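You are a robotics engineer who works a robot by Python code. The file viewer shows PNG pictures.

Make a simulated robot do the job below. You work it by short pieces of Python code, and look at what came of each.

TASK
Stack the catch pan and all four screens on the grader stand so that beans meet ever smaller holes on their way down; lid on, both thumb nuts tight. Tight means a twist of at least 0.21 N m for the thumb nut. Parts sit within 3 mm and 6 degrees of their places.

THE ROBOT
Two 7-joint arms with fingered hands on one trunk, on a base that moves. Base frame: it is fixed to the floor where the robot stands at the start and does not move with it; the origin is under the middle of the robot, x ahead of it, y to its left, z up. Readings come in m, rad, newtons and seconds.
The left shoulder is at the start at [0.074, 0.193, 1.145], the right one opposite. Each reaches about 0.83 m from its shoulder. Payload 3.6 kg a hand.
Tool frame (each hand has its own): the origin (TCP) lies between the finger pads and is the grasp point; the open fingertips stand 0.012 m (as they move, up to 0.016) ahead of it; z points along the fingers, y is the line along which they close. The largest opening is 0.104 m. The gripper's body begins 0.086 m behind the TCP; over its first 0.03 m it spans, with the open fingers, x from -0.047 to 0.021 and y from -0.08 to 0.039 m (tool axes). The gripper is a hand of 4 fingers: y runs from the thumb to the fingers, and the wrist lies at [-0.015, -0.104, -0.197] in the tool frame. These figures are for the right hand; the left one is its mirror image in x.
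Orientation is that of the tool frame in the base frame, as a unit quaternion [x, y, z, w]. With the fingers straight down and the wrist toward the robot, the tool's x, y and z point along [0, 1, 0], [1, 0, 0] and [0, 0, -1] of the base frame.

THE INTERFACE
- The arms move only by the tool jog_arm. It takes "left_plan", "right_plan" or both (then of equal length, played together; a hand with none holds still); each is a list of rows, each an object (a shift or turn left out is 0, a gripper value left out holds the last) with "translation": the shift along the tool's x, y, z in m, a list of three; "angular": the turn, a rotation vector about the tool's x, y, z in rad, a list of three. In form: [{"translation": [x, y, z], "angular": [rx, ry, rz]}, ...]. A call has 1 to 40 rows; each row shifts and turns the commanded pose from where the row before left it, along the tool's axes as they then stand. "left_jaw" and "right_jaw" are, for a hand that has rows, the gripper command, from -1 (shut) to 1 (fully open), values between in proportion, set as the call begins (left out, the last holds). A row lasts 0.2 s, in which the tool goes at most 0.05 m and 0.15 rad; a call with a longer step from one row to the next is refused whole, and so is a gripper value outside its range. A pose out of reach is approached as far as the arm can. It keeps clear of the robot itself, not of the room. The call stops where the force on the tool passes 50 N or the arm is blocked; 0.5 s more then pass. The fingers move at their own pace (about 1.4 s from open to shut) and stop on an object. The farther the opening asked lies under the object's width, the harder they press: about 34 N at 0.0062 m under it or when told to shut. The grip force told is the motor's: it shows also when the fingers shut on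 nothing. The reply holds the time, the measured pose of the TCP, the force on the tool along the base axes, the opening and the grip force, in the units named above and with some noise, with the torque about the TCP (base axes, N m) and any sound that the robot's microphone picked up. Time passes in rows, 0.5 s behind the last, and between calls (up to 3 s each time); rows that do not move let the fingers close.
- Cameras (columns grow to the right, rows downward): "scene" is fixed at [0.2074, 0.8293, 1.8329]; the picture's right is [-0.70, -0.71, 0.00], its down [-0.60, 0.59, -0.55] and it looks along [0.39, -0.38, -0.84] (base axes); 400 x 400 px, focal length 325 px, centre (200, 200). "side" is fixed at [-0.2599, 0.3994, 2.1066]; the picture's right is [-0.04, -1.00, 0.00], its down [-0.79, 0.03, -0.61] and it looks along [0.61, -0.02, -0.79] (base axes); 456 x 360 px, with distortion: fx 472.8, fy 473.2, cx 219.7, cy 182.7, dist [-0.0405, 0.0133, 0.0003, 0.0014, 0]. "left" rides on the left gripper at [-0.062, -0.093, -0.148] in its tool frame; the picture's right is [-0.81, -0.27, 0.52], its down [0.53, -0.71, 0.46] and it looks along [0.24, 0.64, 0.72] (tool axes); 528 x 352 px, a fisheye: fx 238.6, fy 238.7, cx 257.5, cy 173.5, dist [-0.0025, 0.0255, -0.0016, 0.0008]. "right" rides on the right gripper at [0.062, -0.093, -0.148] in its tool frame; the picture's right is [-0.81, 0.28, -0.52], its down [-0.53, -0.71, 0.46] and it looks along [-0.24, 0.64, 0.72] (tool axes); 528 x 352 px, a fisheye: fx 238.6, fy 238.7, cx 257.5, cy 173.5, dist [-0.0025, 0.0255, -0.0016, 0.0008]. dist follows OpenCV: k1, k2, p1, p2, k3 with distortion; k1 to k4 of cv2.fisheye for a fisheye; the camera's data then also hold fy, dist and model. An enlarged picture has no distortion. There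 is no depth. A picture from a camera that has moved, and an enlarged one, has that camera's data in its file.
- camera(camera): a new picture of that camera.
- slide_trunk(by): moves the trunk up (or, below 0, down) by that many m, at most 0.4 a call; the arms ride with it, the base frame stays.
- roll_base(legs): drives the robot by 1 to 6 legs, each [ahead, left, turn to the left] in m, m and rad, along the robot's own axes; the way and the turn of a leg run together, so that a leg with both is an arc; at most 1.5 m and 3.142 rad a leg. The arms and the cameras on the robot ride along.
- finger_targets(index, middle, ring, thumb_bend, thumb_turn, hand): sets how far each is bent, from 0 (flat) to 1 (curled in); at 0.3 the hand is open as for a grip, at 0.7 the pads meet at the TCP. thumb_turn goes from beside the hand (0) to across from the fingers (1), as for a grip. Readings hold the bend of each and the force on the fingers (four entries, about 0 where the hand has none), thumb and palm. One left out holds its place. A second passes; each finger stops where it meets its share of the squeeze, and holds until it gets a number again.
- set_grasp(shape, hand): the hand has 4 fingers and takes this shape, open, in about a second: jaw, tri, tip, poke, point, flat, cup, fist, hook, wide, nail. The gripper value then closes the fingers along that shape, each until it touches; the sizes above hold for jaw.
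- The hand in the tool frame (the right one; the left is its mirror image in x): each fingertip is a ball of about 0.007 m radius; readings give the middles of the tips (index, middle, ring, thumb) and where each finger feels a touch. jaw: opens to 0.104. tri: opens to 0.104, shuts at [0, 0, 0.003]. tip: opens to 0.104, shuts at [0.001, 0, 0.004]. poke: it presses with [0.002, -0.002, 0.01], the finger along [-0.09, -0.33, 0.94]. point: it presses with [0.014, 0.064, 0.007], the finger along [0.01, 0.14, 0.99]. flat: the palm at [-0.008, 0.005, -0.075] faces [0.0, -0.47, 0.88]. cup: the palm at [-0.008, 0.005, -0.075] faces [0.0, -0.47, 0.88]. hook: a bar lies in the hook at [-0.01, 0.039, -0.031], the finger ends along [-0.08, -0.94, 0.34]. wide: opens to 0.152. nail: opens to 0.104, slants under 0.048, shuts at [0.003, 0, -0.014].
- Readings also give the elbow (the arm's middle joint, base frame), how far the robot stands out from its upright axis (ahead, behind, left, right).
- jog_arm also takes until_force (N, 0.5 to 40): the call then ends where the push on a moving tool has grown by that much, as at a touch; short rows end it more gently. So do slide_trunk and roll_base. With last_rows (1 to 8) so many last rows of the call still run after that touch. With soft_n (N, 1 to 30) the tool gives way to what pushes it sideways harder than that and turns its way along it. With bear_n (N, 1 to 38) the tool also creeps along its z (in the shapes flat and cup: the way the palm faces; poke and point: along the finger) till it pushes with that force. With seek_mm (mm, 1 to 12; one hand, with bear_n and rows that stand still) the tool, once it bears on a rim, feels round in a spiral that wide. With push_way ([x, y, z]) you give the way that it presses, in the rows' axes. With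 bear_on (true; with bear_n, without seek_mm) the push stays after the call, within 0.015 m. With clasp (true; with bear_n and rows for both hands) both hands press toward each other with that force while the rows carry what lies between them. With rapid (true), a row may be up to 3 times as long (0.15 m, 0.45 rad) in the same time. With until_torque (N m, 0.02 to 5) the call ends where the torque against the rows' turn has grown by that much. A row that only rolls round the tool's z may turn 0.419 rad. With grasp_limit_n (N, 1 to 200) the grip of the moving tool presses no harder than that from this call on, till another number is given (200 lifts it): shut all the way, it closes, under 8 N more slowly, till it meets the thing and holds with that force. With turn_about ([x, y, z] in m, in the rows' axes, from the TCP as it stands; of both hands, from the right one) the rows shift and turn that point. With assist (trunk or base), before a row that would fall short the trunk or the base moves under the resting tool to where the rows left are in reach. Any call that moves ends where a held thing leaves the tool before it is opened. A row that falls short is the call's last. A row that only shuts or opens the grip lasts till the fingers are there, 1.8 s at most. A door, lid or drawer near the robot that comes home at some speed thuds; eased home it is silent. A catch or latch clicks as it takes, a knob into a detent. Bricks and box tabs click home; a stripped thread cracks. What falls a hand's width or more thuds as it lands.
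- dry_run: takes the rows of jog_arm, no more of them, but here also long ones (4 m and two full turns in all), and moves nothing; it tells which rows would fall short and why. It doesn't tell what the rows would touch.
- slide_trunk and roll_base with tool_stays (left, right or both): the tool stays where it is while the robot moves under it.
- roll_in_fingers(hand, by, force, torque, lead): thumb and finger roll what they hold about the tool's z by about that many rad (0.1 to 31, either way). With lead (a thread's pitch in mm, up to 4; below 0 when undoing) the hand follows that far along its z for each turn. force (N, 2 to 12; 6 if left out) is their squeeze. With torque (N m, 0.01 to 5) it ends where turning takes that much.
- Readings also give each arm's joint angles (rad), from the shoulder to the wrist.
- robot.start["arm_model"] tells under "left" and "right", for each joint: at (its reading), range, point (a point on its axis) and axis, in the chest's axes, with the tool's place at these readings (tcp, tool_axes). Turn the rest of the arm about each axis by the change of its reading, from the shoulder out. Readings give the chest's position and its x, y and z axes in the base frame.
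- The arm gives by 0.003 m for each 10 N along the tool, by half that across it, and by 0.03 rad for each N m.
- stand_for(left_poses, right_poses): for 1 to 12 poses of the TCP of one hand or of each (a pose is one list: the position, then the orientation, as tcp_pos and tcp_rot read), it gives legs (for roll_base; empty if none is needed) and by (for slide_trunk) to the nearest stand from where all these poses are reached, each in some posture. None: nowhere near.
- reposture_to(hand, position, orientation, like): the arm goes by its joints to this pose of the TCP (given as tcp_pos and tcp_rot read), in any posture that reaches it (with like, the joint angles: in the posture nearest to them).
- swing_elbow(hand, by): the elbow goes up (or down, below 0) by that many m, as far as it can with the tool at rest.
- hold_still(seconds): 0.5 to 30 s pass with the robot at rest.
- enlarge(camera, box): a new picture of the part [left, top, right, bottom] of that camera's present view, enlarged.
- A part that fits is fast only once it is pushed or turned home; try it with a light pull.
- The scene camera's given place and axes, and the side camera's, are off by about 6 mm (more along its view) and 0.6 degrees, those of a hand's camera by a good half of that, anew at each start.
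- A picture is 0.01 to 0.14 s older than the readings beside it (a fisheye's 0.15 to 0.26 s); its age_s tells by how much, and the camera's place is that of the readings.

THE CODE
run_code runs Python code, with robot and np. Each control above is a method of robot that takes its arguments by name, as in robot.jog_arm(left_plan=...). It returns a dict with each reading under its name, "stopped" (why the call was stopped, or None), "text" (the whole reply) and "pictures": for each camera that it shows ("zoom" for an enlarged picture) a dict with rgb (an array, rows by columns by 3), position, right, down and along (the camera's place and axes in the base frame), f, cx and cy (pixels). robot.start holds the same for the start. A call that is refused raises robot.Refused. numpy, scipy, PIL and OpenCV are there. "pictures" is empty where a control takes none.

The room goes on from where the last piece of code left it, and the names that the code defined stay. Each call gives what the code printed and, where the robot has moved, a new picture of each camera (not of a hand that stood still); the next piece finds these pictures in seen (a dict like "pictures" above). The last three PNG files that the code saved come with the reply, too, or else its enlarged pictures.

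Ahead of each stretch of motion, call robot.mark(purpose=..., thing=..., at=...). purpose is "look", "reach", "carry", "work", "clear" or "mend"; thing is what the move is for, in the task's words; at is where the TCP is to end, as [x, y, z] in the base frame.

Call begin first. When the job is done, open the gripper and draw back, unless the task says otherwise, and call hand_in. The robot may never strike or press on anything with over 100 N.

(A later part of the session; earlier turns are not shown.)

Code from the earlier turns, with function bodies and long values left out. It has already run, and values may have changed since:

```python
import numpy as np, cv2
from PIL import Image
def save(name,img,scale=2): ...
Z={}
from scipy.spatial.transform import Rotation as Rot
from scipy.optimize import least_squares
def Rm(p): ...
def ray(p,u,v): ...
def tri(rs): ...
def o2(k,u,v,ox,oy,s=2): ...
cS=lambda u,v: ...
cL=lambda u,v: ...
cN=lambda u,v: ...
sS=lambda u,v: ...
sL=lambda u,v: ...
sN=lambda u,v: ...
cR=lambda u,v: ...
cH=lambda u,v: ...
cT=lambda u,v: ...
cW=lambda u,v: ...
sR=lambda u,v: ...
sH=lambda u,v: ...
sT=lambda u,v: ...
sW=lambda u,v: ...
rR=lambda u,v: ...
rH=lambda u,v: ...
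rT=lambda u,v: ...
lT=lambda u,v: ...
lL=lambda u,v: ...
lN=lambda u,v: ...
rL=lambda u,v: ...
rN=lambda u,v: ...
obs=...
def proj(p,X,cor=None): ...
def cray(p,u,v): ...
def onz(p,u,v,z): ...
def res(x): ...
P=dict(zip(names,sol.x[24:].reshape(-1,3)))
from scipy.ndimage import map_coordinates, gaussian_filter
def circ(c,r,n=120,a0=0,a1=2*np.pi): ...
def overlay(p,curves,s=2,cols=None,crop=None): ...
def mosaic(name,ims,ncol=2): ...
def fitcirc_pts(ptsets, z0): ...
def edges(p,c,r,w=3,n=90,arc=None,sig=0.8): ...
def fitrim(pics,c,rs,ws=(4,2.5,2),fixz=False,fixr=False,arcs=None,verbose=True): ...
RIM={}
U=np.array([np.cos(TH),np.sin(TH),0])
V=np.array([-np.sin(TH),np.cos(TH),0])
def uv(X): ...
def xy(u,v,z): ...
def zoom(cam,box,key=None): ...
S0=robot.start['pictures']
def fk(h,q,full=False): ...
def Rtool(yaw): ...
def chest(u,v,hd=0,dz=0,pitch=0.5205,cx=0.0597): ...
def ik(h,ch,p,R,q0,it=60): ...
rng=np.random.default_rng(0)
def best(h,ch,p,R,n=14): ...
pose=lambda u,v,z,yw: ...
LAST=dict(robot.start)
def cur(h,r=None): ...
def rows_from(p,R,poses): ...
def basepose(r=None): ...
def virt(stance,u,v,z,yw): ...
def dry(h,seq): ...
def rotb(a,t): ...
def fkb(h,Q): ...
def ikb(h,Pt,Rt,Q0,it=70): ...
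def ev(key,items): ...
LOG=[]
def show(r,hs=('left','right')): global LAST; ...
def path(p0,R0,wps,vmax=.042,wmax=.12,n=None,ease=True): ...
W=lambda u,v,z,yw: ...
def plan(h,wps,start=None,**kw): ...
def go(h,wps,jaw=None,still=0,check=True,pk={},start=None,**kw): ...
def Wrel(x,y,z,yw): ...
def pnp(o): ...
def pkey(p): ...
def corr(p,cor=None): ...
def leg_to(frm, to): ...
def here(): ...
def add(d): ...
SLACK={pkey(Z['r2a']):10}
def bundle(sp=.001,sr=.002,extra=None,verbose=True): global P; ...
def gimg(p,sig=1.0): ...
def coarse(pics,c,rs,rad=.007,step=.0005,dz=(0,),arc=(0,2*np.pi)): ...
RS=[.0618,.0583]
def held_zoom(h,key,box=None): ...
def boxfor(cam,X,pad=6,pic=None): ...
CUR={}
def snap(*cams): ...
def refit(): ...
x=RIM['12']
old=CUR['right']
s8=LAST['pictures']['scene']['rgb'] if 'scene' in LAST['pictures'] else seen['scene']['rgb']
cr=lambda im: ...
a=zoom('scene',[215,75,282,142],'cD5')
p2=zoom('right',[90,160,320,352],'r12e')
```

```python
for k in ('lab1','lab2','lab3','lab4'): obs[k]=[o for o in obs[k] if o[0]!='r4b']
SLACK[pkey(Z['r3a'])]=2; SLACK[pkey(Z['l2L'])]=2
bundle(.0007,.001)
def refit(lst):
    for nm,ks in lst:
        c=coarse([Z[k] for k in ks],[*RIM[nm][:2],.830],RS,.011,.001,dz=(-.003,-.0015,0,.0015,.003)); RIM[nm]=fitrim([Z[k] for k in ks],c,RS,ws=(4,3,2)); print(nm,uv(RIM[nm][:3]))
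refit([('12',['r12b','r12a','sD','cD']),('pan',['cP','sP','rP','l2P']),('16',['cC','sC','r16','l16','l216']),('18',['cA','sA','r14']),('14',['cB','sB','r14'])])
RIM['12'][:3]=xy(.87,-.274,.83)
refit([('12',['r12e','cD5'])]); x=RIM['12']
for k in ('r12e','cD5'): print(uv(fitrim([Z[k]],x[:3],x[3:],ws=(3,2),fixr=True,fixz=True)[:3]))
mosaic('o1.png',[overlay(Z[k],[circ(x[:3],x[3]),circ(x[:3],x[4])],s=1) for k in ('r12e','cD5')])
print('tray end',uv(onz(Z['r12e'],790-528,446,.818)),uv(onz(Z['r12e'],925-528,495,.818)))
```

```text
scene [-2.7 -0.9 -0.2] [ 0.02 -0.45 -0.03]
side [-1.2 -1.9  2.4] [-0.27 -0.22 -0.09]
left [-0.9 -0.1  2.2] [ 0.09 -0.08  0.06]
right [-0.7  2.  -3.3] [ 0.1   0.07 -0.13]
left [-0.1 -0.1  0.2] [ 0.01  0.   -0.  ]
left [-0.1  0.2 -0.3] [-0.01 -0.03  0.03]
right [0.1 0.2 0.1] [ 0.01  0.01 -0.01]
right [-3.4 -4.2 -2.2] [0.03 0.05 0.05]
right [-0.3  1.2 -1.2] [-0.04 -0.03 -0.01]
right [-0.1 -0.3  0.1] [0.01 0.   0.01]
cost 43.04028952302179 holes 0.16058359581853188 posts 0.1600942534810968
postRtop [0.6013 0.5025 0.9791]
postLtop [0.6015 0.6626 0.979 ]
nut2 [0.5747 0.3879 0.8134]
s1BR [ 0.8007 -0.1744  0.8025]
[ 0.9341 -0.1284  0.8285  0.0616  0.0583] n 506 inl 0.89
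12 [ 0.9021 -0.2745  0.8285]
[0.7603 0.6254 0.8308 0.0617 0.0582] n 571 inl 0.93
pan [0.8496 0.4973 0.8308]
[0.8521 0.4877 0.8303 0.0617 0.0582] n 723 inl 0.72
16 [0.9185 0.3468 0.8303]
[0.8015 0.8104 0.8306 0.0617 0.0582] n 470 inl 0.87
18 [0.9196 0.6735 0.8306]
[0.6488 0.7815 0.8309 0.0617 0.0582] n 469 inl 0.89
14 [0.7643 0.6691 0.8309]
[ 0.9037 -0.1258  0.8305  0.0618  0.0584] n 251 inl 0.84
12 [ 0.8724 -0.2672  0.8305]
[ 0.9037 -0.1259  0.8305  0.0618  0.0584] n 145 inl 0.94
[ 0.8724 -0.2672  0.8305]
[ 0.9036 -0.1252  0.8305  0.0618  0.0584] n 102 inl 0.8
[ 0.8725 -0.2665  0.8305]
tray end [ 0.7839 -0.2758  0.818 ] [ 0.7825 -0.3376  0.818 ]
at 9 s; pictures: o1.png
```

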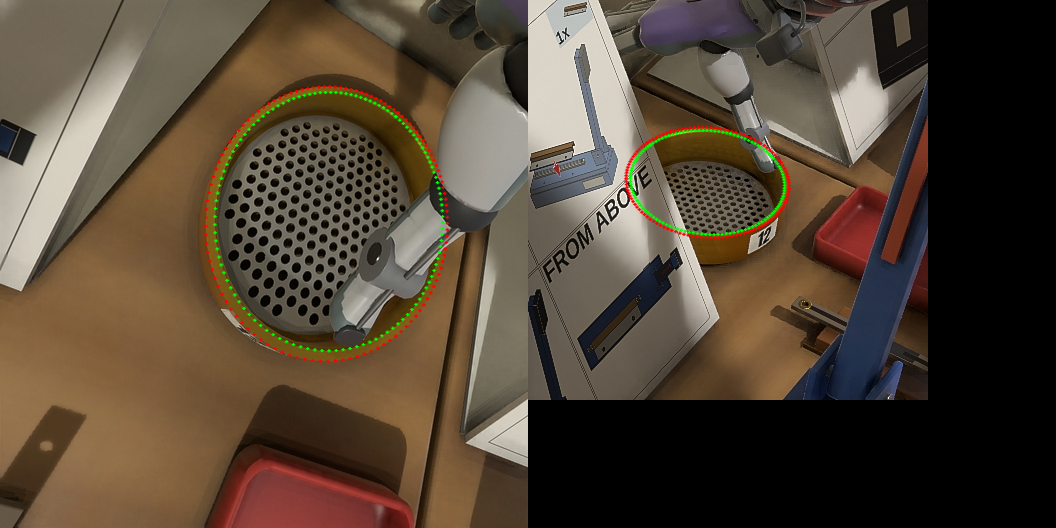

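```python
def grip_pose(h,c,z,yw):
    R=Rtool(yw); p=np.array([c[0],c[1],z])+R[:,0]*(.005 if h=='right' else -.005); return p,R
g=grip_pose('right',RIM['12'],.819,-12)
robot.mark(purpose='reach',thing='screen 12',at=[float(v) for v in g[0]])
r=go('right',[(g[0]+[0,0,.028],g[1]),g],pk=dict(vmax=.016,wmax=.08))
if r and not r['stopped'] and np.linalg.norm(r['right_contact_force'])<3:
    r=show(robot.jog_arm(right_plan=[{'translation':[0,0,0]}]*3,right_jaw=-1,grasp_limit_n=15),('right',)); print(r['right_fingertips'])
```

```text
t 10.6 stopped: None base [ 0.234 -0.06 ] 0.12
right uvz [ 0.8721 -0.2609  0.8203] yaw -12.02 tilt [-0.02 -0.57] F [0.9, 0.8, 0.2] M [0.01, 0.01, -0.01] w 0.1429 g 0.1
   q [1.81, 0.721, -1.571, 1.508, -2.391, 1.094, -1.913] elbow [ 0.56 -0.44  1.08] ff [0.0, 0.0, 0.1, 0.0, 0.0, 0.1]
  * right joints allow a turn about the tool's z of [1.571, -0.698]
t 12.6 stopped: None base [ 0.234 -0.06 ] 0.12
right uvz [ 0.8732 -0.2607  0.8217] yaw -11.86 tilt [-0.15 -0.38] F [-0.8, -1.2, 2.8] M [0.08, 0.13, -0.01] w 0.1176 g 15.5
   q [1.812, 0.719, -1.569, 1.504, -2.382, 1.094, -1.92] elbow [ 0.55 -0.43  1.08] ff [9.7, 6.2, 3.4, 0.1, 20.8, 0.0]
  * left_mean force [-0.08, 0.03, 0.12]
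  * right_mean force [-0.25, -0.31, 0.77]
  * right_touch [[0.0058, 0.0594, -0.011], [-0.0109, 0.0603, 0.0009], [-0.0272, 0.0568, -0.003], [0.0001, -0.0611, -0.0099]]
  * right joints allow a turn about the tool's z of [1.571, -0.698]
[[0.0064, 0.0657, -0.0019], [-0.0127, 0.0655, 0.0005], [-0.0278, 0.0618, -0.0011], [0.0005, -0.067, -0.0018]]
at 13 s; pictures: scene, right, side
```

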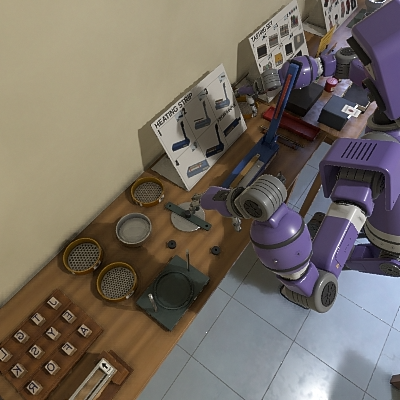

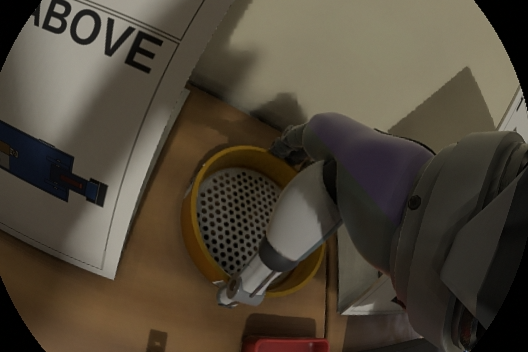

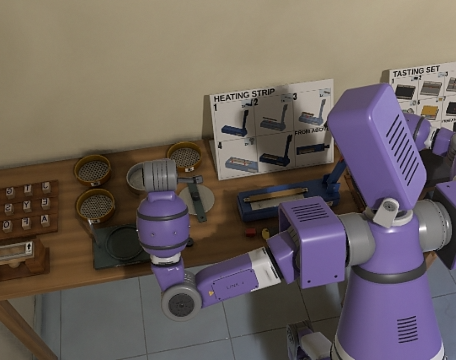

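```python
robot.mark(purpose='carry',thing='screen 12',at=[float(v) for v in xy(.6015,.5825,.87)])
T,R=cur('right')
r=go('right',[(T+[0,0,.025],Rtool(-12)),W(.865,-.268,.885,-6)],pk=dict(vmax=.025),still=2)
print(r['right_fingertips'])
def circ3(x,r,t):
    # x: centre(3), tilt(2) about base x,y
    Rr=Rot.from_rotvec([x[3],x[4],0]).as_matrix(); return x[:3]+np.c_[r*np.cos(t),r*np.sin(t),0*t]@Rr.T
def edges3(p,x,r,w,n=120):
    t=np.linspace(0,2*np.pi,n,endpoint=False); q=proj(p,circ3(x,r,t)); tg=proj(p,circ3(x,r,t+1e-3))-q; nr=np.c_[tg[:,1],-tg[:,0]]; nr/=np.linalg.norm(nr,axis=1)[:,None]
    if '_g' not in p: p['_g']=gaussian_filter(np.sqrt(p['rgb'].astype(float)),(.8,.8,0))
    s=np.arange(-w,w+.01,.25); H,Wd=p['rgb'].shape[:2]; pts=q[:,None]+s[None,:,None]*nr[:,None]
    v=np.array([map_coordinates(p['_g'][...,k],[pts[...,1]-.5,pts[...,0]-.5],order=1) for k in range(3)])
    g=np.linalg.norm(v[...,4:]-v[...,:-4],axis=0); j=g.argmax(1); gm=g.max(1)
    ok=(j>0)&(j<g.shape[1]-1)&(gm>.25)&(pts.min((1,2))>2)&(pts[...,0].max(1)<Wd-2)&(pts[...,1].max(1)<H-2)
    return np.c_[t,pts[np.arange(n),j+2],nr][ok]
def fit5(pics,x,rs=None,ws=(8,5,3,2),free=(0,1,2,3,4),verbose=True):
    rs=rs or RS; x=np.r_[x,np.zeros(5-len(x))].astype(float); free=list(free)
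    for w in ws:
        E=[(p,r,edges3(p,x,r,min(w,max(1.5,.45*.0035*p['f']/np.linalg.norm(x[:3]-p['position'])))if len(rs)>1 else w)) for p in pics for r in rs]
        def rr(z):
            y=x.copy(); y[free]=z; return np.concatenate([((proj(p,circ3(y,r,e[:,0]))-e[:,1:3])*e[:,3:5]).sum(1) for p,r,e in E if len(e)])
        s=least_squares(rr,x[free],loss='cauchy',f_scale=.6,x_scale=.01); x[free]=s.x
    nrm=Rot.from_rotvec([x[3],x[4],0]).apply([0,0,1])
    if verbose: print('fit uvz',uv(x[:3]),'normal(u,v deg)',np.round(np.degrees([nrm@U,nrm@V]),2),'n',len(s.fun),'inl',np.mean(abs(s.fun)<.8).round(2))
    return x
def coarse5(pics,x,rs=None,n=4000,sp=.002,sr=.03,rounds=4,free=(0,1,2,3,4)):
    rs=rs or RS; x=np.r_[x,np.zeros(5-len(x))].astype(float); t=np.linspace(0,2*np.pi,60,endpoint=False); sd=np.array([sp,sp,sp,sr,sr])*np.isin(range(5),free)
    base=np.vstack([np.c_[r*np.cos(t),r*np.sin(t),0*t] for r in rs]); mu=x; C=np.diag(sd**2)
    for k in range(rounds):
        D=rng.multivariate_normal(mu,C,n); D[0]=mu; Rr=Rot.from_rotvec(np.c_[D[:,3:],np.zeros(n)]).as_matrix(); X=D[:,None,:3]+base@Rr.transpose(0,2,1); sc=0
        for p in pics:
            if '_gb' not in p: p['_gb']=gaussian_filter(gimg(p),1.2)
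            q=proj(p,X.reshape(-1,3))-.5; sc=sc+map_coordinates(p['_gb'],[q[:,1],q[:,0]],order=1).reshape(n,-1).mean(1)
        e=D[np.argsort(-sc)[:25]]; mu=e[0]; C=np.cov(e.T)*1.2+np.diag((sd*.04)**2)
    return mu
TT=np.linspace(0,2*np.pi,90)
def rimc(x): return [circ3(x,r,TT) for r in RS]
RS=[.0617,.0582]
def heldfit(h,key,extra=()):
    T,R=cur(h); snap(h); c0=T+R@np.array([-.005 if h=='right' else .005,0,-.010])
    p=zoom(h,boxfor(h,circ(c0,.07)),key); pics=[p]+list(extra)
    x=fit5(pics,coarse5(pics,c0)); print('in tool',R.T@(x[:3]-T),'tilt in tool',np.degrees(R.T@Rot.from_rotvec([x[3],x[4],0]).apply([0,0,-1]))[:2]); return x,p
x,p=heldfit('right','h12')
mosaic('o1.png',[overlay(p,rimc(x),s=2)],1)
```

```text
t 14.2 stopped: None base [ 0.234 -0.06 ] 0.12
right uvz [ 0.8652 -0.269   0.8825] yaw -6.18 tilt [0.25 0.05] F [0.2, 0.0, -2.5] M [0.03, 0.0, 0.02] w 0.1175 g 15.1
   q [1.904, 0.819, -1.525, 1.623, -2.262, 1.122, -2.072] elbow [ 0.54 -0.46  1.11] ff [9.9, 7.2, 3.9, 0.0, 20.5, 0.1]
  * left_mean force [-0.02, 0.27, -0.08]
  * right_mean force [-0.52, 0.06, -1.82]
  * right_touch [[0.006, 0.0603, -0.0101], [-0.0097, 0.0603, 0.0008], [-0.0251, 0.0582, -0.0033], [0.0005, -0.0613, -0.01]]
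  * right joints allow a turn about the tool's z of [1.92, -0.524]
[[0.0064, 0.0657, -0.0019], [-0.0117, 0.0647, 0.0007], [-0.0278, 0.0617, -0.0011], [0.0005, -0.0657, -0.0023]]
fit uvz [ 0.8659 -0.2749  0.8923] normal(u,v deg) [-0.44  0.68] n 181 inl 0.91
in tool [-0.0057  0.0013 -0.0098] tilt in tool [-0.6994  0.2667]
at 14 s; pictures: scene, right, side, o1.png
```

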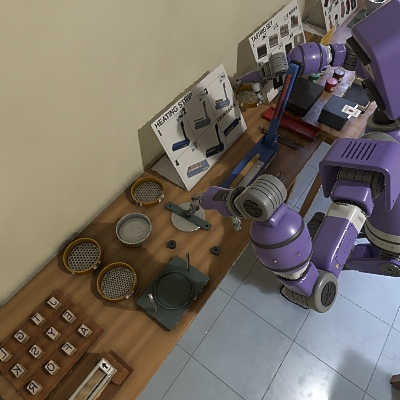

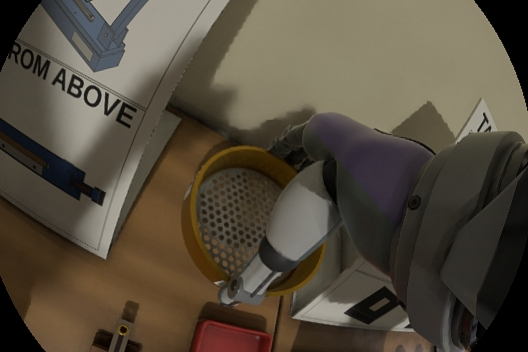

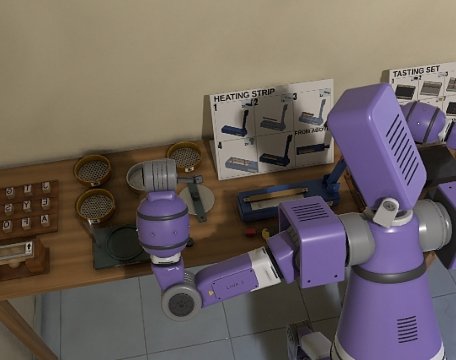

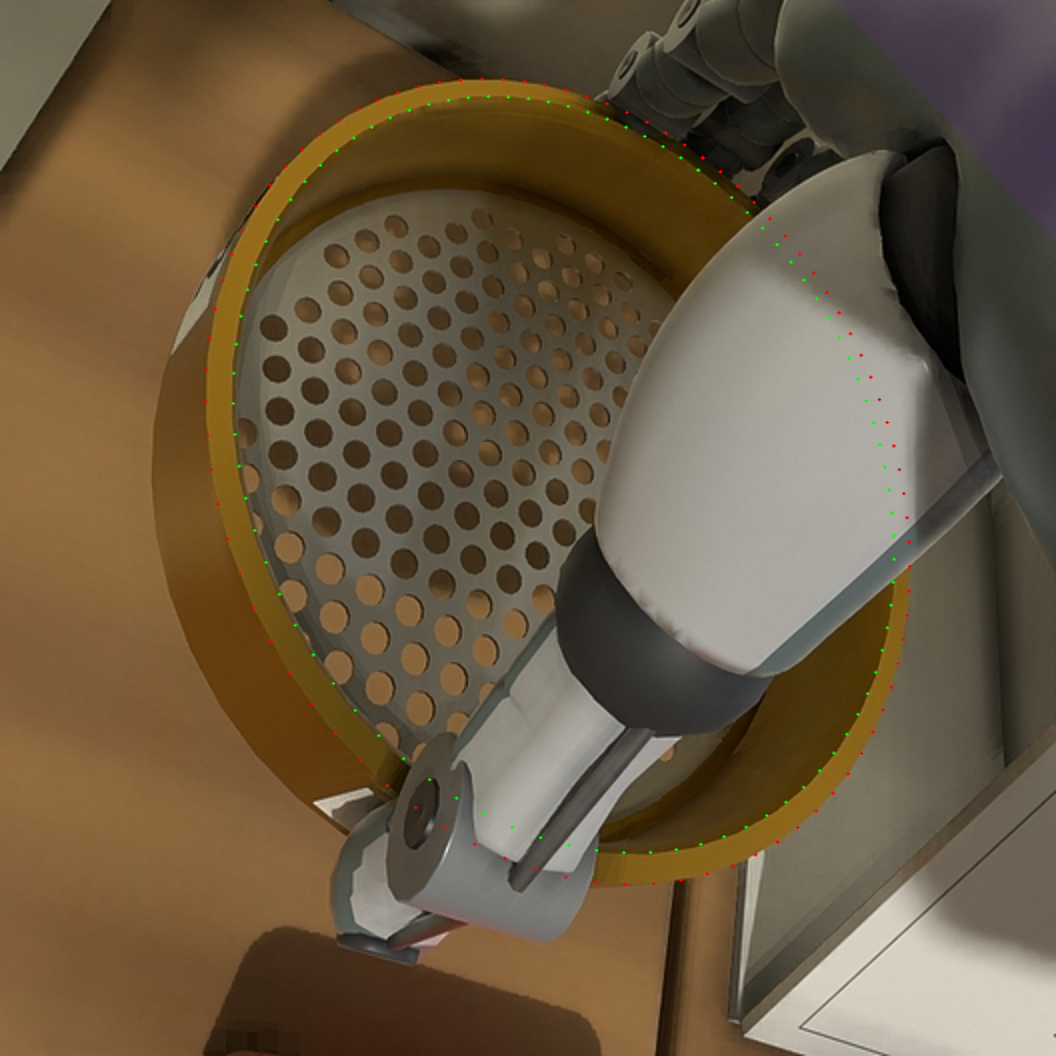

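```python
r=go('right',[W(.80,-.296,.935,8),W(.725,-.318,.965,15)])
a=zoom('scene',[300,300,400,400]); snap('left','right','side')
b=zoom('left',[440,180,528,330]); c=zoom('right',[0,150,200,352])
mosaic('o1.png',[a['rgb'],CUR['left']['rgb'],b['rgb'],c['rgb']],2); print(r['stands out'])
```

```text
t 16.1 stopped: None base [ 0.234 -0.06 ] 0.12
right uvz [ 0.7248 -0.3178  0.9656] yaw 14.89 tilt [-0.09  0.24] F [1.0, -0.1, -1.2] M [-0.01, 0.01, 0.01] w 0.1159 g 15.1
   q [1.993, 1.335, -1.415, 2.15, -1.918, 1.093, -2.505] elbow [ 0.41 -0.55  1.14] ff [9.2, 6.9, 3.3, 0.1, 18.6, 0.1]
  * right_touch [[0.0062, 0.0588, -0.0101], [-0.0098, 0.0598, 0.0024], [-0.0254, 0.0576, -0.0018], [0.0002, -0.0609, -0.0088]]
  * right joints allow a turn about the tool's z of [5.76, -0.175]
[0.572, 0.264, 0.577, 0.557]
at 16 s; pictures: scene, right, side, o1.png
```

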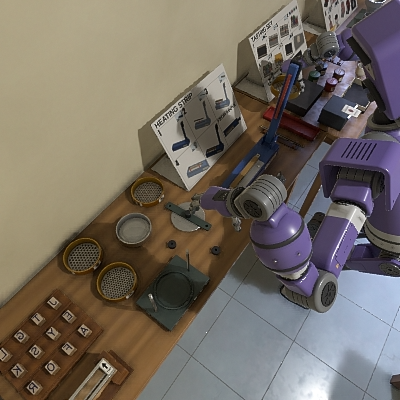

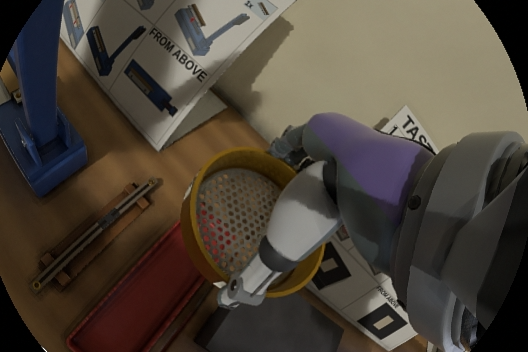

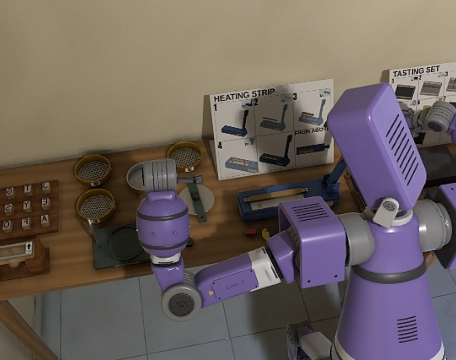

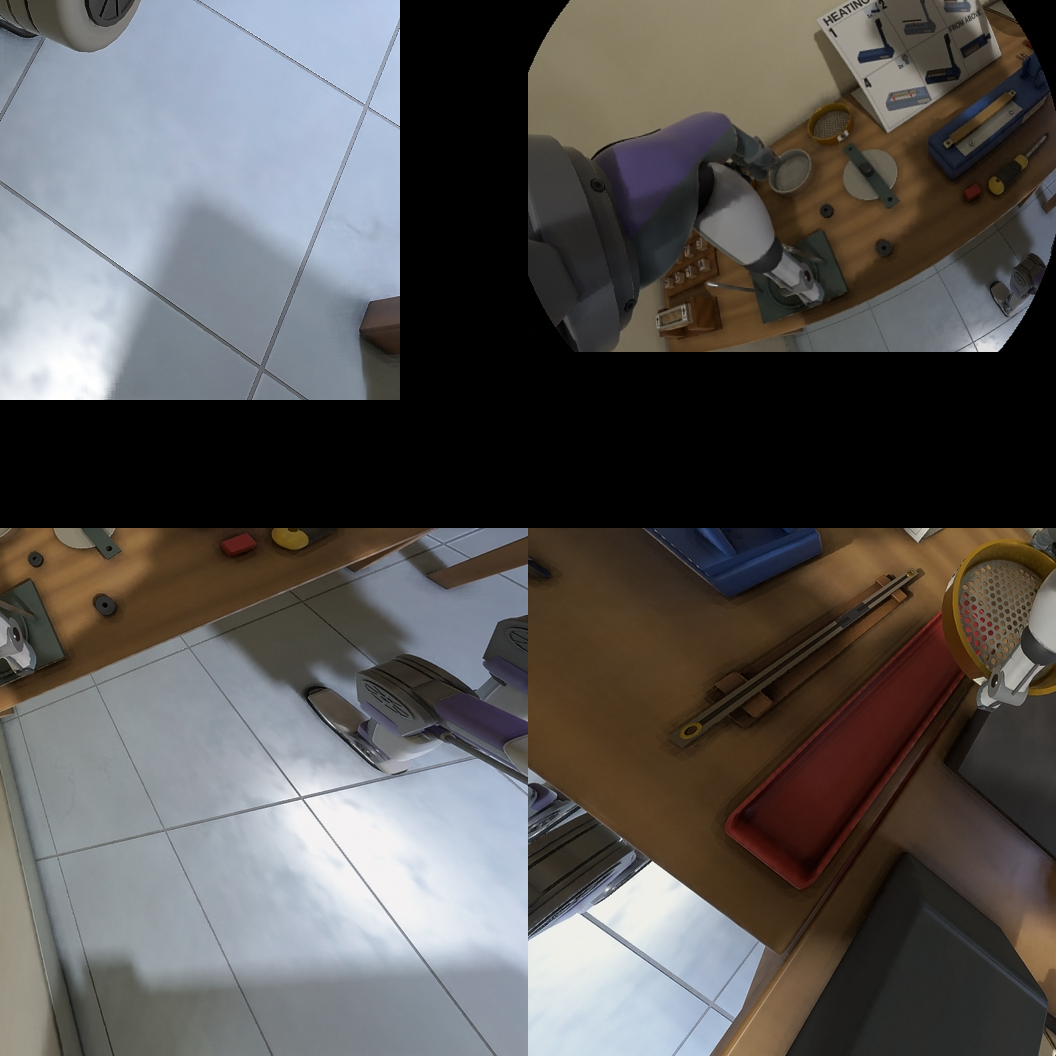

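```python
x,p=heldfit('right','h12b'); print(LAST['right_fingertips'],LAST['right_bend'],LOG[-2]['right_bend'])
mosaic('o1.png',[Z['h12']['rgb'],p['rgb']],2)
```

```text
fit uvz [ 0.7258 -0.3237  0.973 ] normal(u,v deg) [ 0.01 -0.22] n 174 inl 0.93
in tool [-0.0059 -0.0005 -0.0074] tilt in tool [-0.0388  0.0795]
[[0.0064, 0.0657, -0.0019], [-0.0112, 0.0648, 0.0022], [-0.0278, 0.0617, -0.0011], [-0.0002, -0.0678, -0.0022]] [0.28, 0.27, 0.29, 0.1, 0.97] [0.27, 0.27, 0.28, 0.1, 0.97]
at 16 s; pictures: o1.png
```

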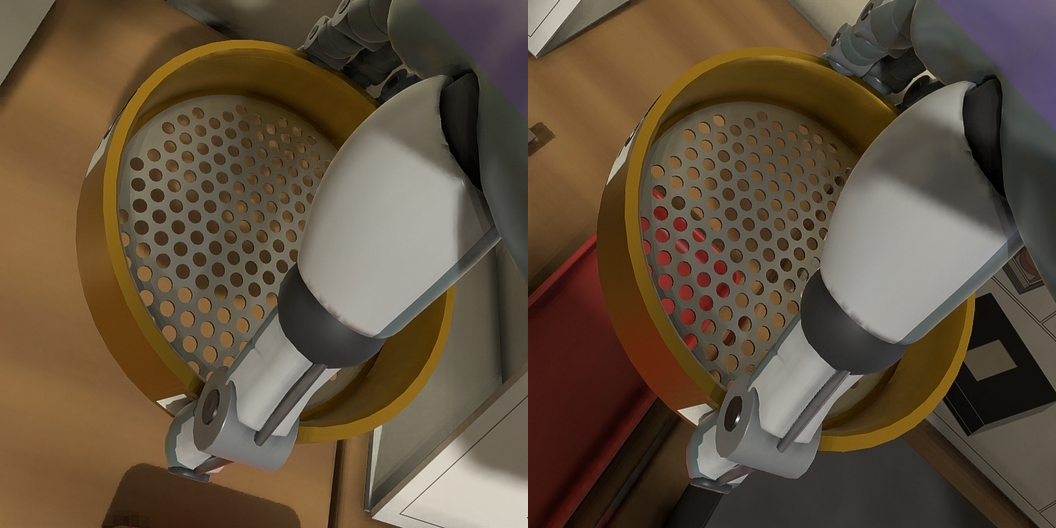

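```python
def incam(p,x):
    o,R=corr(p); return R.T@(x[:3]-o), R.T@Rot.from_rotvec([x[3],x[4],0]).apply([0,0,1])
x1=fit5([Z['h12']],coarse5([Z['h12']],xy(.8659,-.2749,.8923)))
CT={'right':np.array([[-0.8097,0.2775,-0.517],[-0.534,-0.7135,0.4535],[-0.243,0.6434,0.726]]).T,'left':np.array([[-0.8097,-0.2755,0.5185],[0.5335,-0.713,0.4545],[0.245,0.645,0.724]]).T}
for pp,xx in ((Z['h12'],x1),(p,x)):
    c,n=incam(pp,xx); print(CT['right']@c*1000,CT['right']@n,pp['cx'],pp['cy'],pp['f'])
for l in LOG[-3:]: print(l['time_s'],l['right_gripper_width'],l['right_touch'])
```

```text
fit uvz [ 0.8659 -0.2749  0.8923] normal(u,v deg) [-0.45  0.67] n 181 inl 0.89
[-68.037   96.2155 140.6337] [ 0.009   0.0014 -1.    ] 274.5 107.6 590.3
[-68.1494  95.6305 141.1041] [-0.0008  0.0031 -1.    ] 269.2 113.5 591.7
12.6 0.1176 [[0.0058, 0.0594, -0.011], [-0.0109, 0.0603, 0.0009], [-0.0272, 0.0568, -0.003], [0.0001, -0.0611, -0.0099]]
14.2 0.1175 [[0.006, 0.0603, -0.0101], [-0.0097, 0.0603, 0.0008], [-0.0251, 0.0582, -0.0033], [0.0005, -0.0613, -0.01]]
16.1 0.1159 [[0.0062, 0.0588, -0.0101], [-0.0098, 0.0598, 0.0024], [-0.0254, 0.0576, -0.0018], [0.0002, -0.0609, -0.0088]]
at 16 s; pictures: none, as the robot has not moved
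```

```python
r=show(robot.roll_base(legs=[leg_to(here(),(.04,-.05,0))]))
x,p=heldfit('right','h12c'); c,n=incam(p,x); print(CT['right']@c*1000,CT['right']@n); print(r['stands out'])
```

```text
t 18.0 stopped: None base [ 0.0353 -0.0499] -0.16
left uvz [0.3552 0.4345 1.1153] yaw 0.14 tilt [-0.09 -0.07] F [0.0, 0.1, -0.2] M [0.0, 0.0, -0.01] w 0.1037 g 0.0
   q [0.054, 1.237, 1.393, 1.988, 1.539, -1.869, 0.093] elbow [0.08 0.45 1.08] ff [0.0, 0.0, 0.1, 0.1, 0.0, 0.0]
right uvz [ 0.5268 -0.3096  0.9655] yaw 14.73 tilt [-0.09  0.24] F [-0.4, 0.3, -2.3] M [0.02, -0.01, 0.02] w 0.1157 g 15.0
   q [1.995, 1.333, -1.415, 2.149, -1.916, 1.094, -2.506] elbow [ 0.21 -0.54  1.14] ff [9.1, 6.4, 4.2, 0.0, 19.0, 0.1]
  * right_touch [[0.0052, 0.0593, -0.0098], [-0.0098, 0.06, 0.0022], [-0.0271, 0.0571, -0.0019], [-0.0007, -0.0627, -0.0093]]
fit uvz [ 0.5289 -0.3144  0.9748] normal(u,v deg) [ 0.38 -1.09] n 175 inl 0.94
in tool [-0.0052  0.0009 -0.0094] tilt in tool [ 0.8981 -0.0658]
[-67.9911  95.2868 141.3405] [-0.0162  0.0053 -0.9999]
[0.571, 0.264, 0.577, 0.557]
at 18 s; pictures: scene, right, left, side, 129_zoom.png
```

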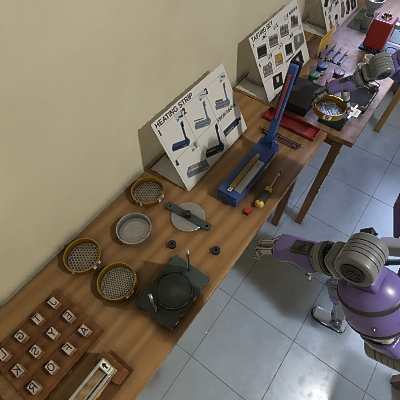

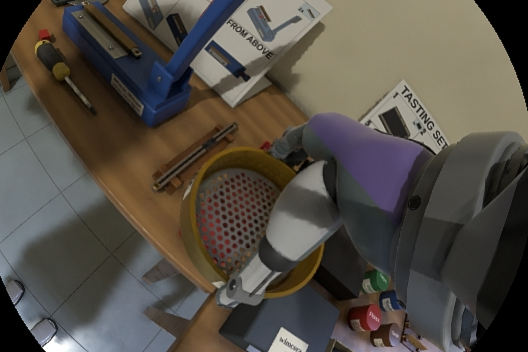

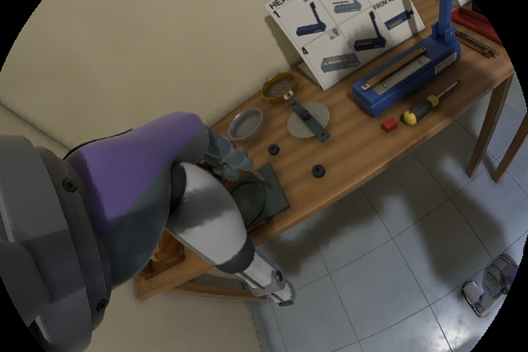

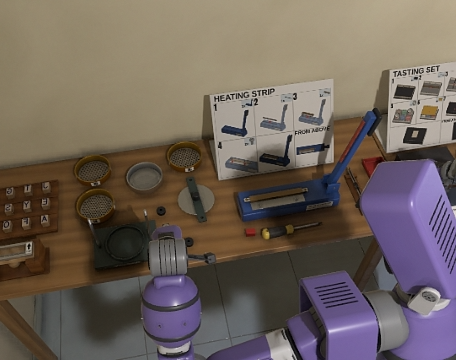

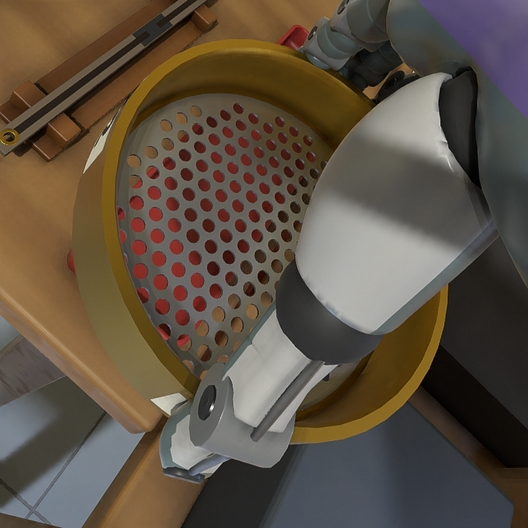

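```python
Bn=(.172,.578,0); h0=here(); m1=(.038,.22,0)
r=show(robot.roll_base(legs=[leg_to(h0,m1),leg_to(m1,Bn)]))
x,p=heldfit('right','h12d'); c,n=incam(p,x); print(CT['right']@c*1000,CT['right']@n); print(r['stands out'])
```

```text
t 27.9 stopped: stopped in leg 2: the robot was blocked (the scanner: something stands in an arm's way); the commanded pose is now the measured one base [0.1517 0.5197] 0.07
left uvz [0.4725 1.0043 1.1157] yaw -0.02 tilt [-0.09 -0.07] F [0.0, 0.1, 0.6] M [0.02, 0.01, 0.01] w 0.1037 g 0.1
   q [0.054, 1.237, 1.393, 1.988, 1.539, -1.868, 0.093] elbow [0.2  1.02 1.08] ff [0.0, 0.0, 0.1, 0.1, 0.1, 0.0]
right uvz [0.6407 0.2596 0.9657] yaw 14.73 tilt [-0.09  0.24] F [0.1, 0.0, -2.2] M [0.02, -0.03, 0.01] w 0.1152 g 14.7
   q [1.995, 1.333, -1.415, 2.149, -1.916, 1.094, -2.506] elbow [0.33 0.03 1.14] ff [9.5, 7.2, 5.2, 0.1, 21.2, 0.0]
  * right_touch [[0.0058, 0.0577, -0.0097], [-0.01, 0.059, 0.0011], [-0.0252, 0.0569, -0.0025], [0.0001, -0.0621, -0.0092]]
  * stops so far 1
  * stopped in leg 2 the robot was blocked (the scanner: something stands in an arm's way); the commanded pose is now the measured one
fit uvz [0.6436 0.2537 0.9732] normal(u,v deg) [ 0.39 -1.02] n 171 inl 0.92
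in tool [-0.0064  0.0012 -0.0075] tilt in tool [ 0.8266 -0.0862]
[-68.0107  95.0317 141.5218] [-0.0161  0.0051 -0.9999]
[0.571, 0.264, 0.577, 0.557]
at 28 s; pictures: scene, right, left, side, 133_zoom.png
```

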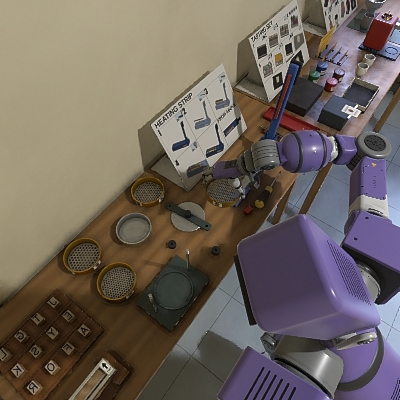

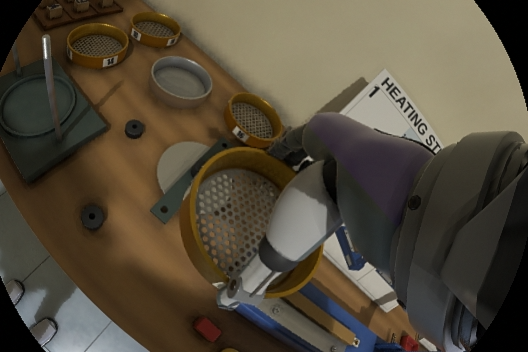

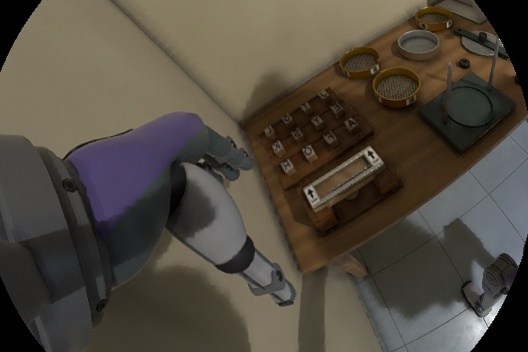

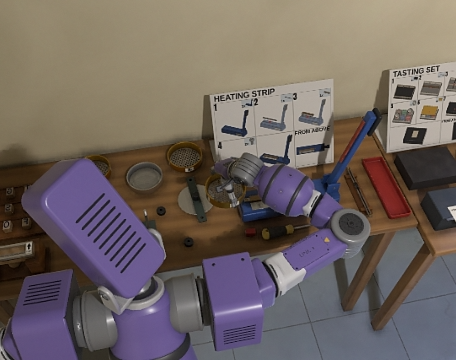

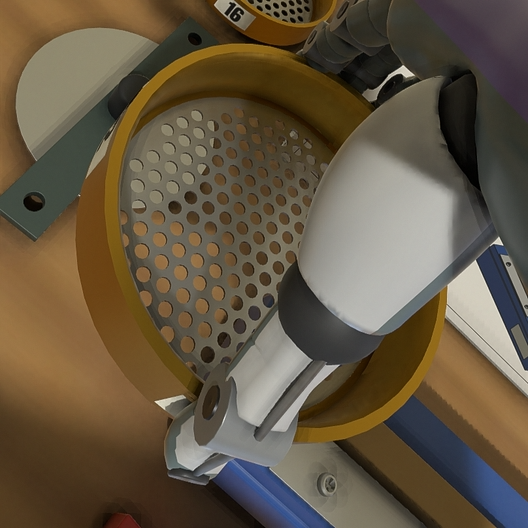

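```python
snap('left','scene','side')
pl=CUR['left']
print('table left edge',uv(onz(pl,246,126,.8)),uv(onz(pl,301,272,.8)),uv(onz(pl,273,200,.8)))
hh=here(); print(hh)
B0=(hh[0],hh[1],hh[2])
seqL=[(B0,.72,.72,1.08,-25),(B0,.8496,.497,.92,-20),(B0,.8496,.497,.819,-20),(B0,.8496,.497,.819,-35),(B0,.7,.581,.9,0),(B0,.6,.581,.835,0),(B0,.6,.581,.835,15),(B0,.6,.581,.835,-15),(B0,.6,.581,1.0,0),(B0,.6,.581,1.0,15),(B0,.764,.669,1.0,-45),(B0,.764,.669,.819,-45),(B0,.6,.581,.887,0),(B0,.6,.581,.94,0),(B0,.6,.581,.94,15),(B0,.6,.581,.94,-30)]
Q,m,pts=ev('L-',seqL)
for s,q,mm,p in zip(seqL,Q,m,pts): print(s[1:],round(mm,2),np.round(q,2),'elbow',np.round(p[3],2))
C=np.array(LAST['chest axes']).T; cp=np.array(LAST['chest position'])
def armpts(h,q):
    T,RT,pts,_=fk(h,q,True); f=lambda X:uv(cp+C@X)
    return f(pts[3]),f(pts[5]),f(T),np.round(np.degrees(np.arccos(-(C@RT)[2,2])))
q0=np.array(LAST['left_joint angles'])
for t in np.linspace(0,1,11): print(round(t,1),*[np.round(a,2) for a in armpts('left',q0+(Q[0]-q0)*t)])
a=zoom('left',[220,90,340,300]); b=zoom('left',[330,0,528,160],'l5')
```

```text
table left edge [0.9956 1.0755 0.8   ] [0.5062 1.0873 0.8   ] [0.6959 1.0854 0.8   ]
(np.float64(0.15171168706547014), np.float64(0.5197472116401866), np.float64(0.06732472209317175))
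(0.72, 0.72, 1.08, -25) 0.63 [ 2.11  0.95 -1.17  1.75  1.43 -1.37  0.36] elbow [0.43 0.95 1.16]
(0.8496, 0.497, 0.92, -20) 0.55 [ 1.89  0.15 -1.25  1.01  0.95 -1.12  0.5 ] elbow [0.54 0.73 1.09]
(0.8496, 0.497, 0.819, -20) 0.5 [ 1.72  0.1  -1.25  0.88  0.83 -0.94  0.46] elbow [0.52 0.72 1.04]
(0.8496, 0.497, 0.819, -35) 0.5 [ 1.73  0.1  -1.21  0.78  1.08 -0.88  0.02] elbow [0.52 0.72 1.04]
(0.7, 0.581, 0.9, 0) 0.57 [ 1.91  0.61 -1.51  1.94  0.79 -1.43  1.36] elbow [0.5  0.87 1.1 ]
(0.6, 0.581, 0.835, 0) 0.26 [ 1.71  0.67 -1.59  2.25  0.53 -1.57  1.58] elbow [0.47 0.88 1.05]
(0.6, 0.581, 0.835, 15) 0.31 [ 1.98  0.54 -1.87  2.21  0.69 -1.63  2.03] elbow [0.51 0.85 1.1 ]
(0.6, 0.581, 0.835, -15) 0.25 [ 1.49  0.75 -1.34  2.26  0.52 -1.43  1.17] elbow [0.44 0.9  1.01]
(0.6, 0.581, 1.0, 0) 0.2 [ 2.36  0.67 -1.65  2.31  1.14 -1.54  1.66] elbow [0.48 0.88 1.21]
(0.6, 0.581, 1.0, 15) 0.25 [ 2.47  0.56 -1.76  2.27  1.23 -1.62  1.96] elbow [0.49 0.85 1.24]
(0.764, 0.669, 1.0, -45) 0.76 [ 1.9   0.76 -1.11  1.51  1.46 -1.25 -0.09] elbow [0.47 0.91 1.11]
(0.764, 0.669, 0.819, -45) 0.99 [ 1.47  0.68 -0.98  1.43  1.22 -1.02 -0.24] elbow [0.45 0.89 1.01]
(0.6, 0.581, 0.887, 0) 0.21 [ 2.03  0.67 -1.74  2.31  0.75 -1.53  1.71] elbow [0.49 0.88 1.12]
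(0.6, 0.581, 0.94, 0) 0.18 [ 2.22  0.67 -1.73  2.33  0.94 -1.52  1.71] elbow [0.49 0.88 1.17]
(0.6, 0.581, 0.94, 15) 0.23 [ 2.35  0.54 -1.86  2.28  1.05 -1.59  2.04] elbow [0.5  0.85 1.21]
(0.6, 0.581, 0.94, -30) 0.2 [ 1.85  0.84 -1.34  2.31  0.97 -1.33  0.95] elbow [0.45 0.93 1.1 ]
0.0 [0.2  1.02 1.08] [0.37 1.02 1.31] [0.47 1.01 1.12] 0.0
0.1 [0.22 1.01 1.06] [0.4  1.03 1.29] [0.5  0.99 1.1 ] 5.0
0.2 [0.24 1.01 1.05] [0.43 1.02 1.27] [0.53 0.97 1.08] 10.0
0.3 [0.27 1.   1.04] [0.46 1.01 1.25] [0.57 0.94 1.07] 13.0
0.4 [0.3  1.   1.04] [0.5  0.99 1.24] [0.6  0.9  1.06] 15.0
0.5 [0.33 0.99 1.05] [0.53 0.96 1.24] [0.63 0.86 1.06] 16.0
0.6 [0.35 0.98 1.06] [0.57 0.92 1.25] [0.65 0.82 1.07] 16.0
0.7 [0.38 0.98 1.08] [0.59 0.88 1.25] [0.67 0.78 1.07] 14.0
0.8 [0.4  0.97 1.1 ] [0.61 0.84 1.26] [0.69 0.75 1.08] 10.0
0.9 [0.42 0.96 1.13] [0.62 0.81 1.27] [0.7  0.73 1.08] 6.0
1.0 [0.43 0.95 1.17] [0.63 0.78 1.28] [0.72 0.72 1.09] 0.0
at 28 s; pictures: 138_zoom.png, 139_zoom.png
```

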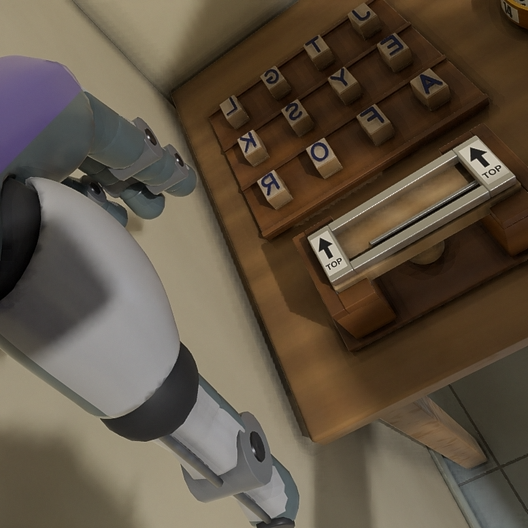

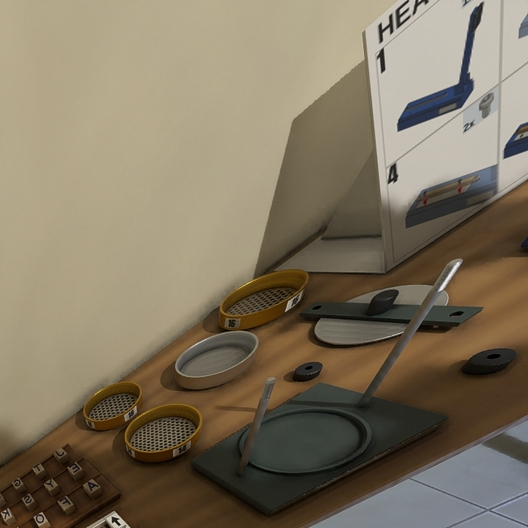

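```python
gp=grip_pose('left',RIM['pan'],.819,-20)
robot.mark(purpose='reach',thing='catch pan',at=[float(v) for v in gp[0]])
r=go('left',[W(.53,.935,1.11,-5),W(.60,.86,1.10,-12)])
print(r['stands out'])
C=np.array(LAST['chest axes']).T; cp=np.array(LAST['chest position'])
Q,m,pts=ev('L-',[(B0,.78,.58,1.04,-20)]); print(Q,m)
q0=np.array(LAST['left_joint angles'])
for t in np.linspace(0,1,11): print(round(t,1),*[np.round(a,2) for a in armpts('left',q0+(Q[0]-q0)*t)])
```

```text
t 29.7 stopped: None base [0.1517 0.5197] 0.07
left uvz [0.5989 0.8598 1.1003] yaw -11.94 tilt [-0.17  0.44] F [0.7, 0.0, 0.4] M [0.02, 0.01, -0.02] w 0.1037 g 0.1
   q [-0.054, 1.655, 1.04, 2.047, 1.625, -1.349, 0.367] elbow [0.26 1.02 1.18] ff [0.0, 0.1, 0.0, 0.0, 0.0, 0.0]
  * right_touch [[0.0064, 0.0582, -0.009], [-0.0103, 0.0589, 0.0024], [-0.0248, 0.0571, -0.0021], [0.0003, -0.062, -0.0094]]
  * left joints allow a turn about the tool's z of [2.967, -2.793]
  * stops so far 1
[0.571, 0.264, 0.567, 0.557]
[[ 2.1101  0.53   -1.3027  1.5231  1.1914 -1.3253  0.6391]] [0.6818]
0.0 [0.27 1.02 1.18] [0.5 0.9 1.3] [0.6  0.86 1.1 ] 0.0
0.1 [0.25 1.03 1.15] [0.5  0.94 1.28] [0.6  0.9  1.08] 6.0
0.2 [0.25 1.02 1.12] [0.5  0.97 1.24] [0.61 0.92 1.05] 12.0
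0.3 [0.26 1.02 1.08] [0.52 0.98 1.21] [0.62 0.91 1.03] 19.0
0.4 [0.29 1.01 1.05] [0.54 0.97 1.18] [0.65 0.88 1.  ] 24.0
0.5 [0.32 0.99 1.03] [0.58 0.94 1.16] [0.68 0.84 0.98] 28.0
0.6 [0.37 0.97 1.03] [0.62 0.89 1.15] [0.71 0.78 0.98] 29.0
0.7 [0.41 0.94 1.04] [0.65 0.83 1.16] [0.73 0.72 0.99] 27.0
0.8 [0.46 0.91 1.07] [0.68 0.76 1.19] [0.75 0.66 1.  ] 21.0
0.9 [0.49 0.88 1.11] [0.69 0.69 1.21] [0.76 0.61 1.02] 12.0
1.0 [0.51 0.85 1.16] [0.68 0.63 1.24] [0.78 0.58 1.05] 0.0
at 30 s; pictures: scene, left, side
```

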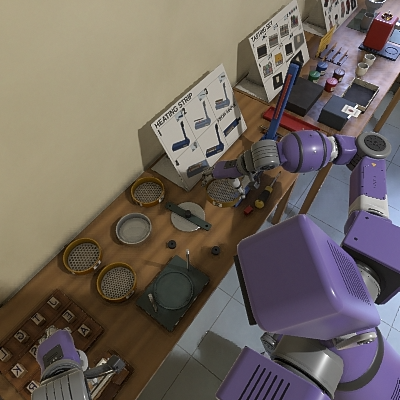

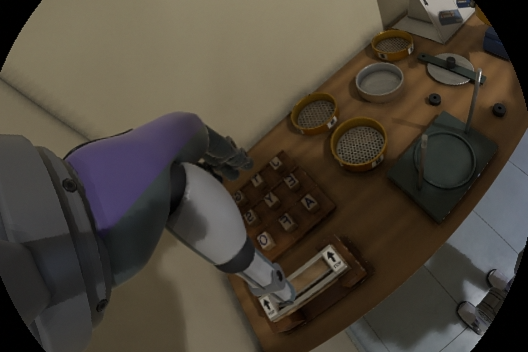

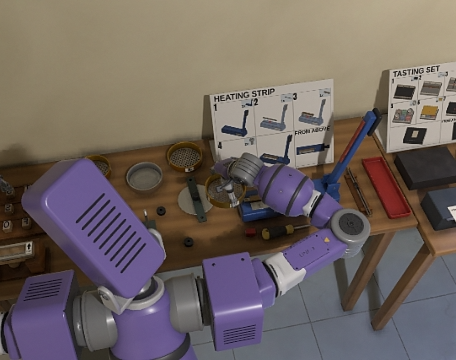

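```python
for tg in [(.74,.66,1.09,-20),(.78,.58,1.09,-20),(.72,.70,1.10,-20)]:
    Q,m,pts=ev('L-',[(B0,*tg)]); print(tg,np.round(Q,2),m)
    A_=[armpts('left',q0+(Q[0]-q0)*t) for t in np.linspace(0,1,21)]
    print('  min z',min(a[2][2] for a in A_).round(3),'max elbow v',max(a[0][1] for a in A_).round(3),'max wrist v',max(a[1][1] for a in A_).round(3),'min elbow z',min(a[0][2] for a in A_).round(3))
```

```text
(0.74, 0.66, 1.09, -20) [[ 2.21  0.78 -1.27  1.69  1.35 -1.39  0.57]] [0.6166]
  min z 1.031 max elbow v 1.025 max wrist v 0.963 min elbow z 1.066
(0.78, 0.58, 1.09, -20) [[ 2.23  0.51 -1.31  1.46  1.29 -1.37  0.6 ]] [0.6371]
  min z 1.003 max elbow v 1.025 max wrist v 0.986 min elbow z 1.035
(0.72, 0.7, 1.1, -20) [[ 2.21  0.9  -1.24  1.76  1.41 -1.41  0.51]] [0.5936]
  min z 1.046 max elbow v 1.025 max wrist v 0.956 min elbow z 1.082
at 30 s; pictures: none, as the robot has not moved
```

```python
tg=(.74,.66,1.09,-20); Q,m,pts=ev('L-',[(B0,*tg)])
r=show(robot.reposture_to(hand='left',position=[float(v) for v in xy(*tg[:3])],orientation=[float(v) for v in Rot.from_matrix(Rtool(tg[3])).as_quat()],like=[float(v) for v in Q[0]]),('left',))
r=show(robot.set_grasp(shape='wide',hand='left'),('left',))
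seq=[(B0,.8496,.497,.92,-20),(B0,.8496,.497,.819,-20),(B0,.8496,.497,.89,-20),(B0,.72,.581,.9,0),(B0,.6,.581,.87,0),(B0,.6,.581,.835,0),(B0,.6,.581,1.02,0),(B0,.764,.669,1.0,-45),(B0,.764,.669,.819,-45),(B0,.764,.669,1.0,-45),(B0,.6,.581,1.02,0),(B0,.6,.581,.887,0)]
print(dry('left',seq)['text'])
```

```text
t 34.0 stopped: None base [0.1517 0.5196] 0.07
left uvz [0.741  0.6598 1.0907] yaw -19.97 tilt [-0.02 -0.41] F [0.1, 0.2, 0.5] M [0.01, -0.01, 0.01] w 0.1037 g 0.3
   q [-0.271, 2.468, 0.895, 1.681, 1.824, -0.831, 0.555] elbow [0.42 0.89 1.32] ff [0.1, 0.1, 0.0, 0.0, 0.0, 0.0]
  * right_touch [[0.006, 0.0575, -0.0093], [-0.0097, 0.0594, 0.0023], [-0.0249, 0.0567, -0.0017], [-0.0003, -0.0613, -0.0086]]
  * stops so far 1
t 34.9 stopped: None base [0.1517 0.5196] 0.07
left uvz [0.7407 0.6598 1.0904] yaw -19.97 tilt [-0.02 -0.41] F [0.1, 0.5, -0.4] M [-0.03, 0.04, 0.02] w 0.1513 g 0.1
   q [-0.272, 2.466, 0.895, 1.681, 1.824, -0.831, 0.555] elbow [0.42 0.89 1.32] ff [0.1, 0.0, 0.0, 0.0, 0.1, 0.0]
  * right_touch [[0.0055, 0.0576, -0.0082], [-0.0102, 0.059, 0.002], [-0.0245, 0.0569, -0.0019], [-0.0002, -0.0622, -0.0094]]
  * stops so far 1
left hand would fall short: row 1, 2, 3, 4 (row 1: joint 2 at its end (1 is at the shoulder); short by 0.155 m and 0.0 rad; another posture of the arm reaches the last pose; with assist the robot looks for a place from which the rows are in reach)
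left fingertips at the last pose, as now bent (base frame): [[0.582, 0.677, 0.9], [0.579, 0.694, 0.899], [0.575, 0.71, 0.901], [0.418, 0.656, 0.9]]
at 35 s; pictures: scene, left, side
```

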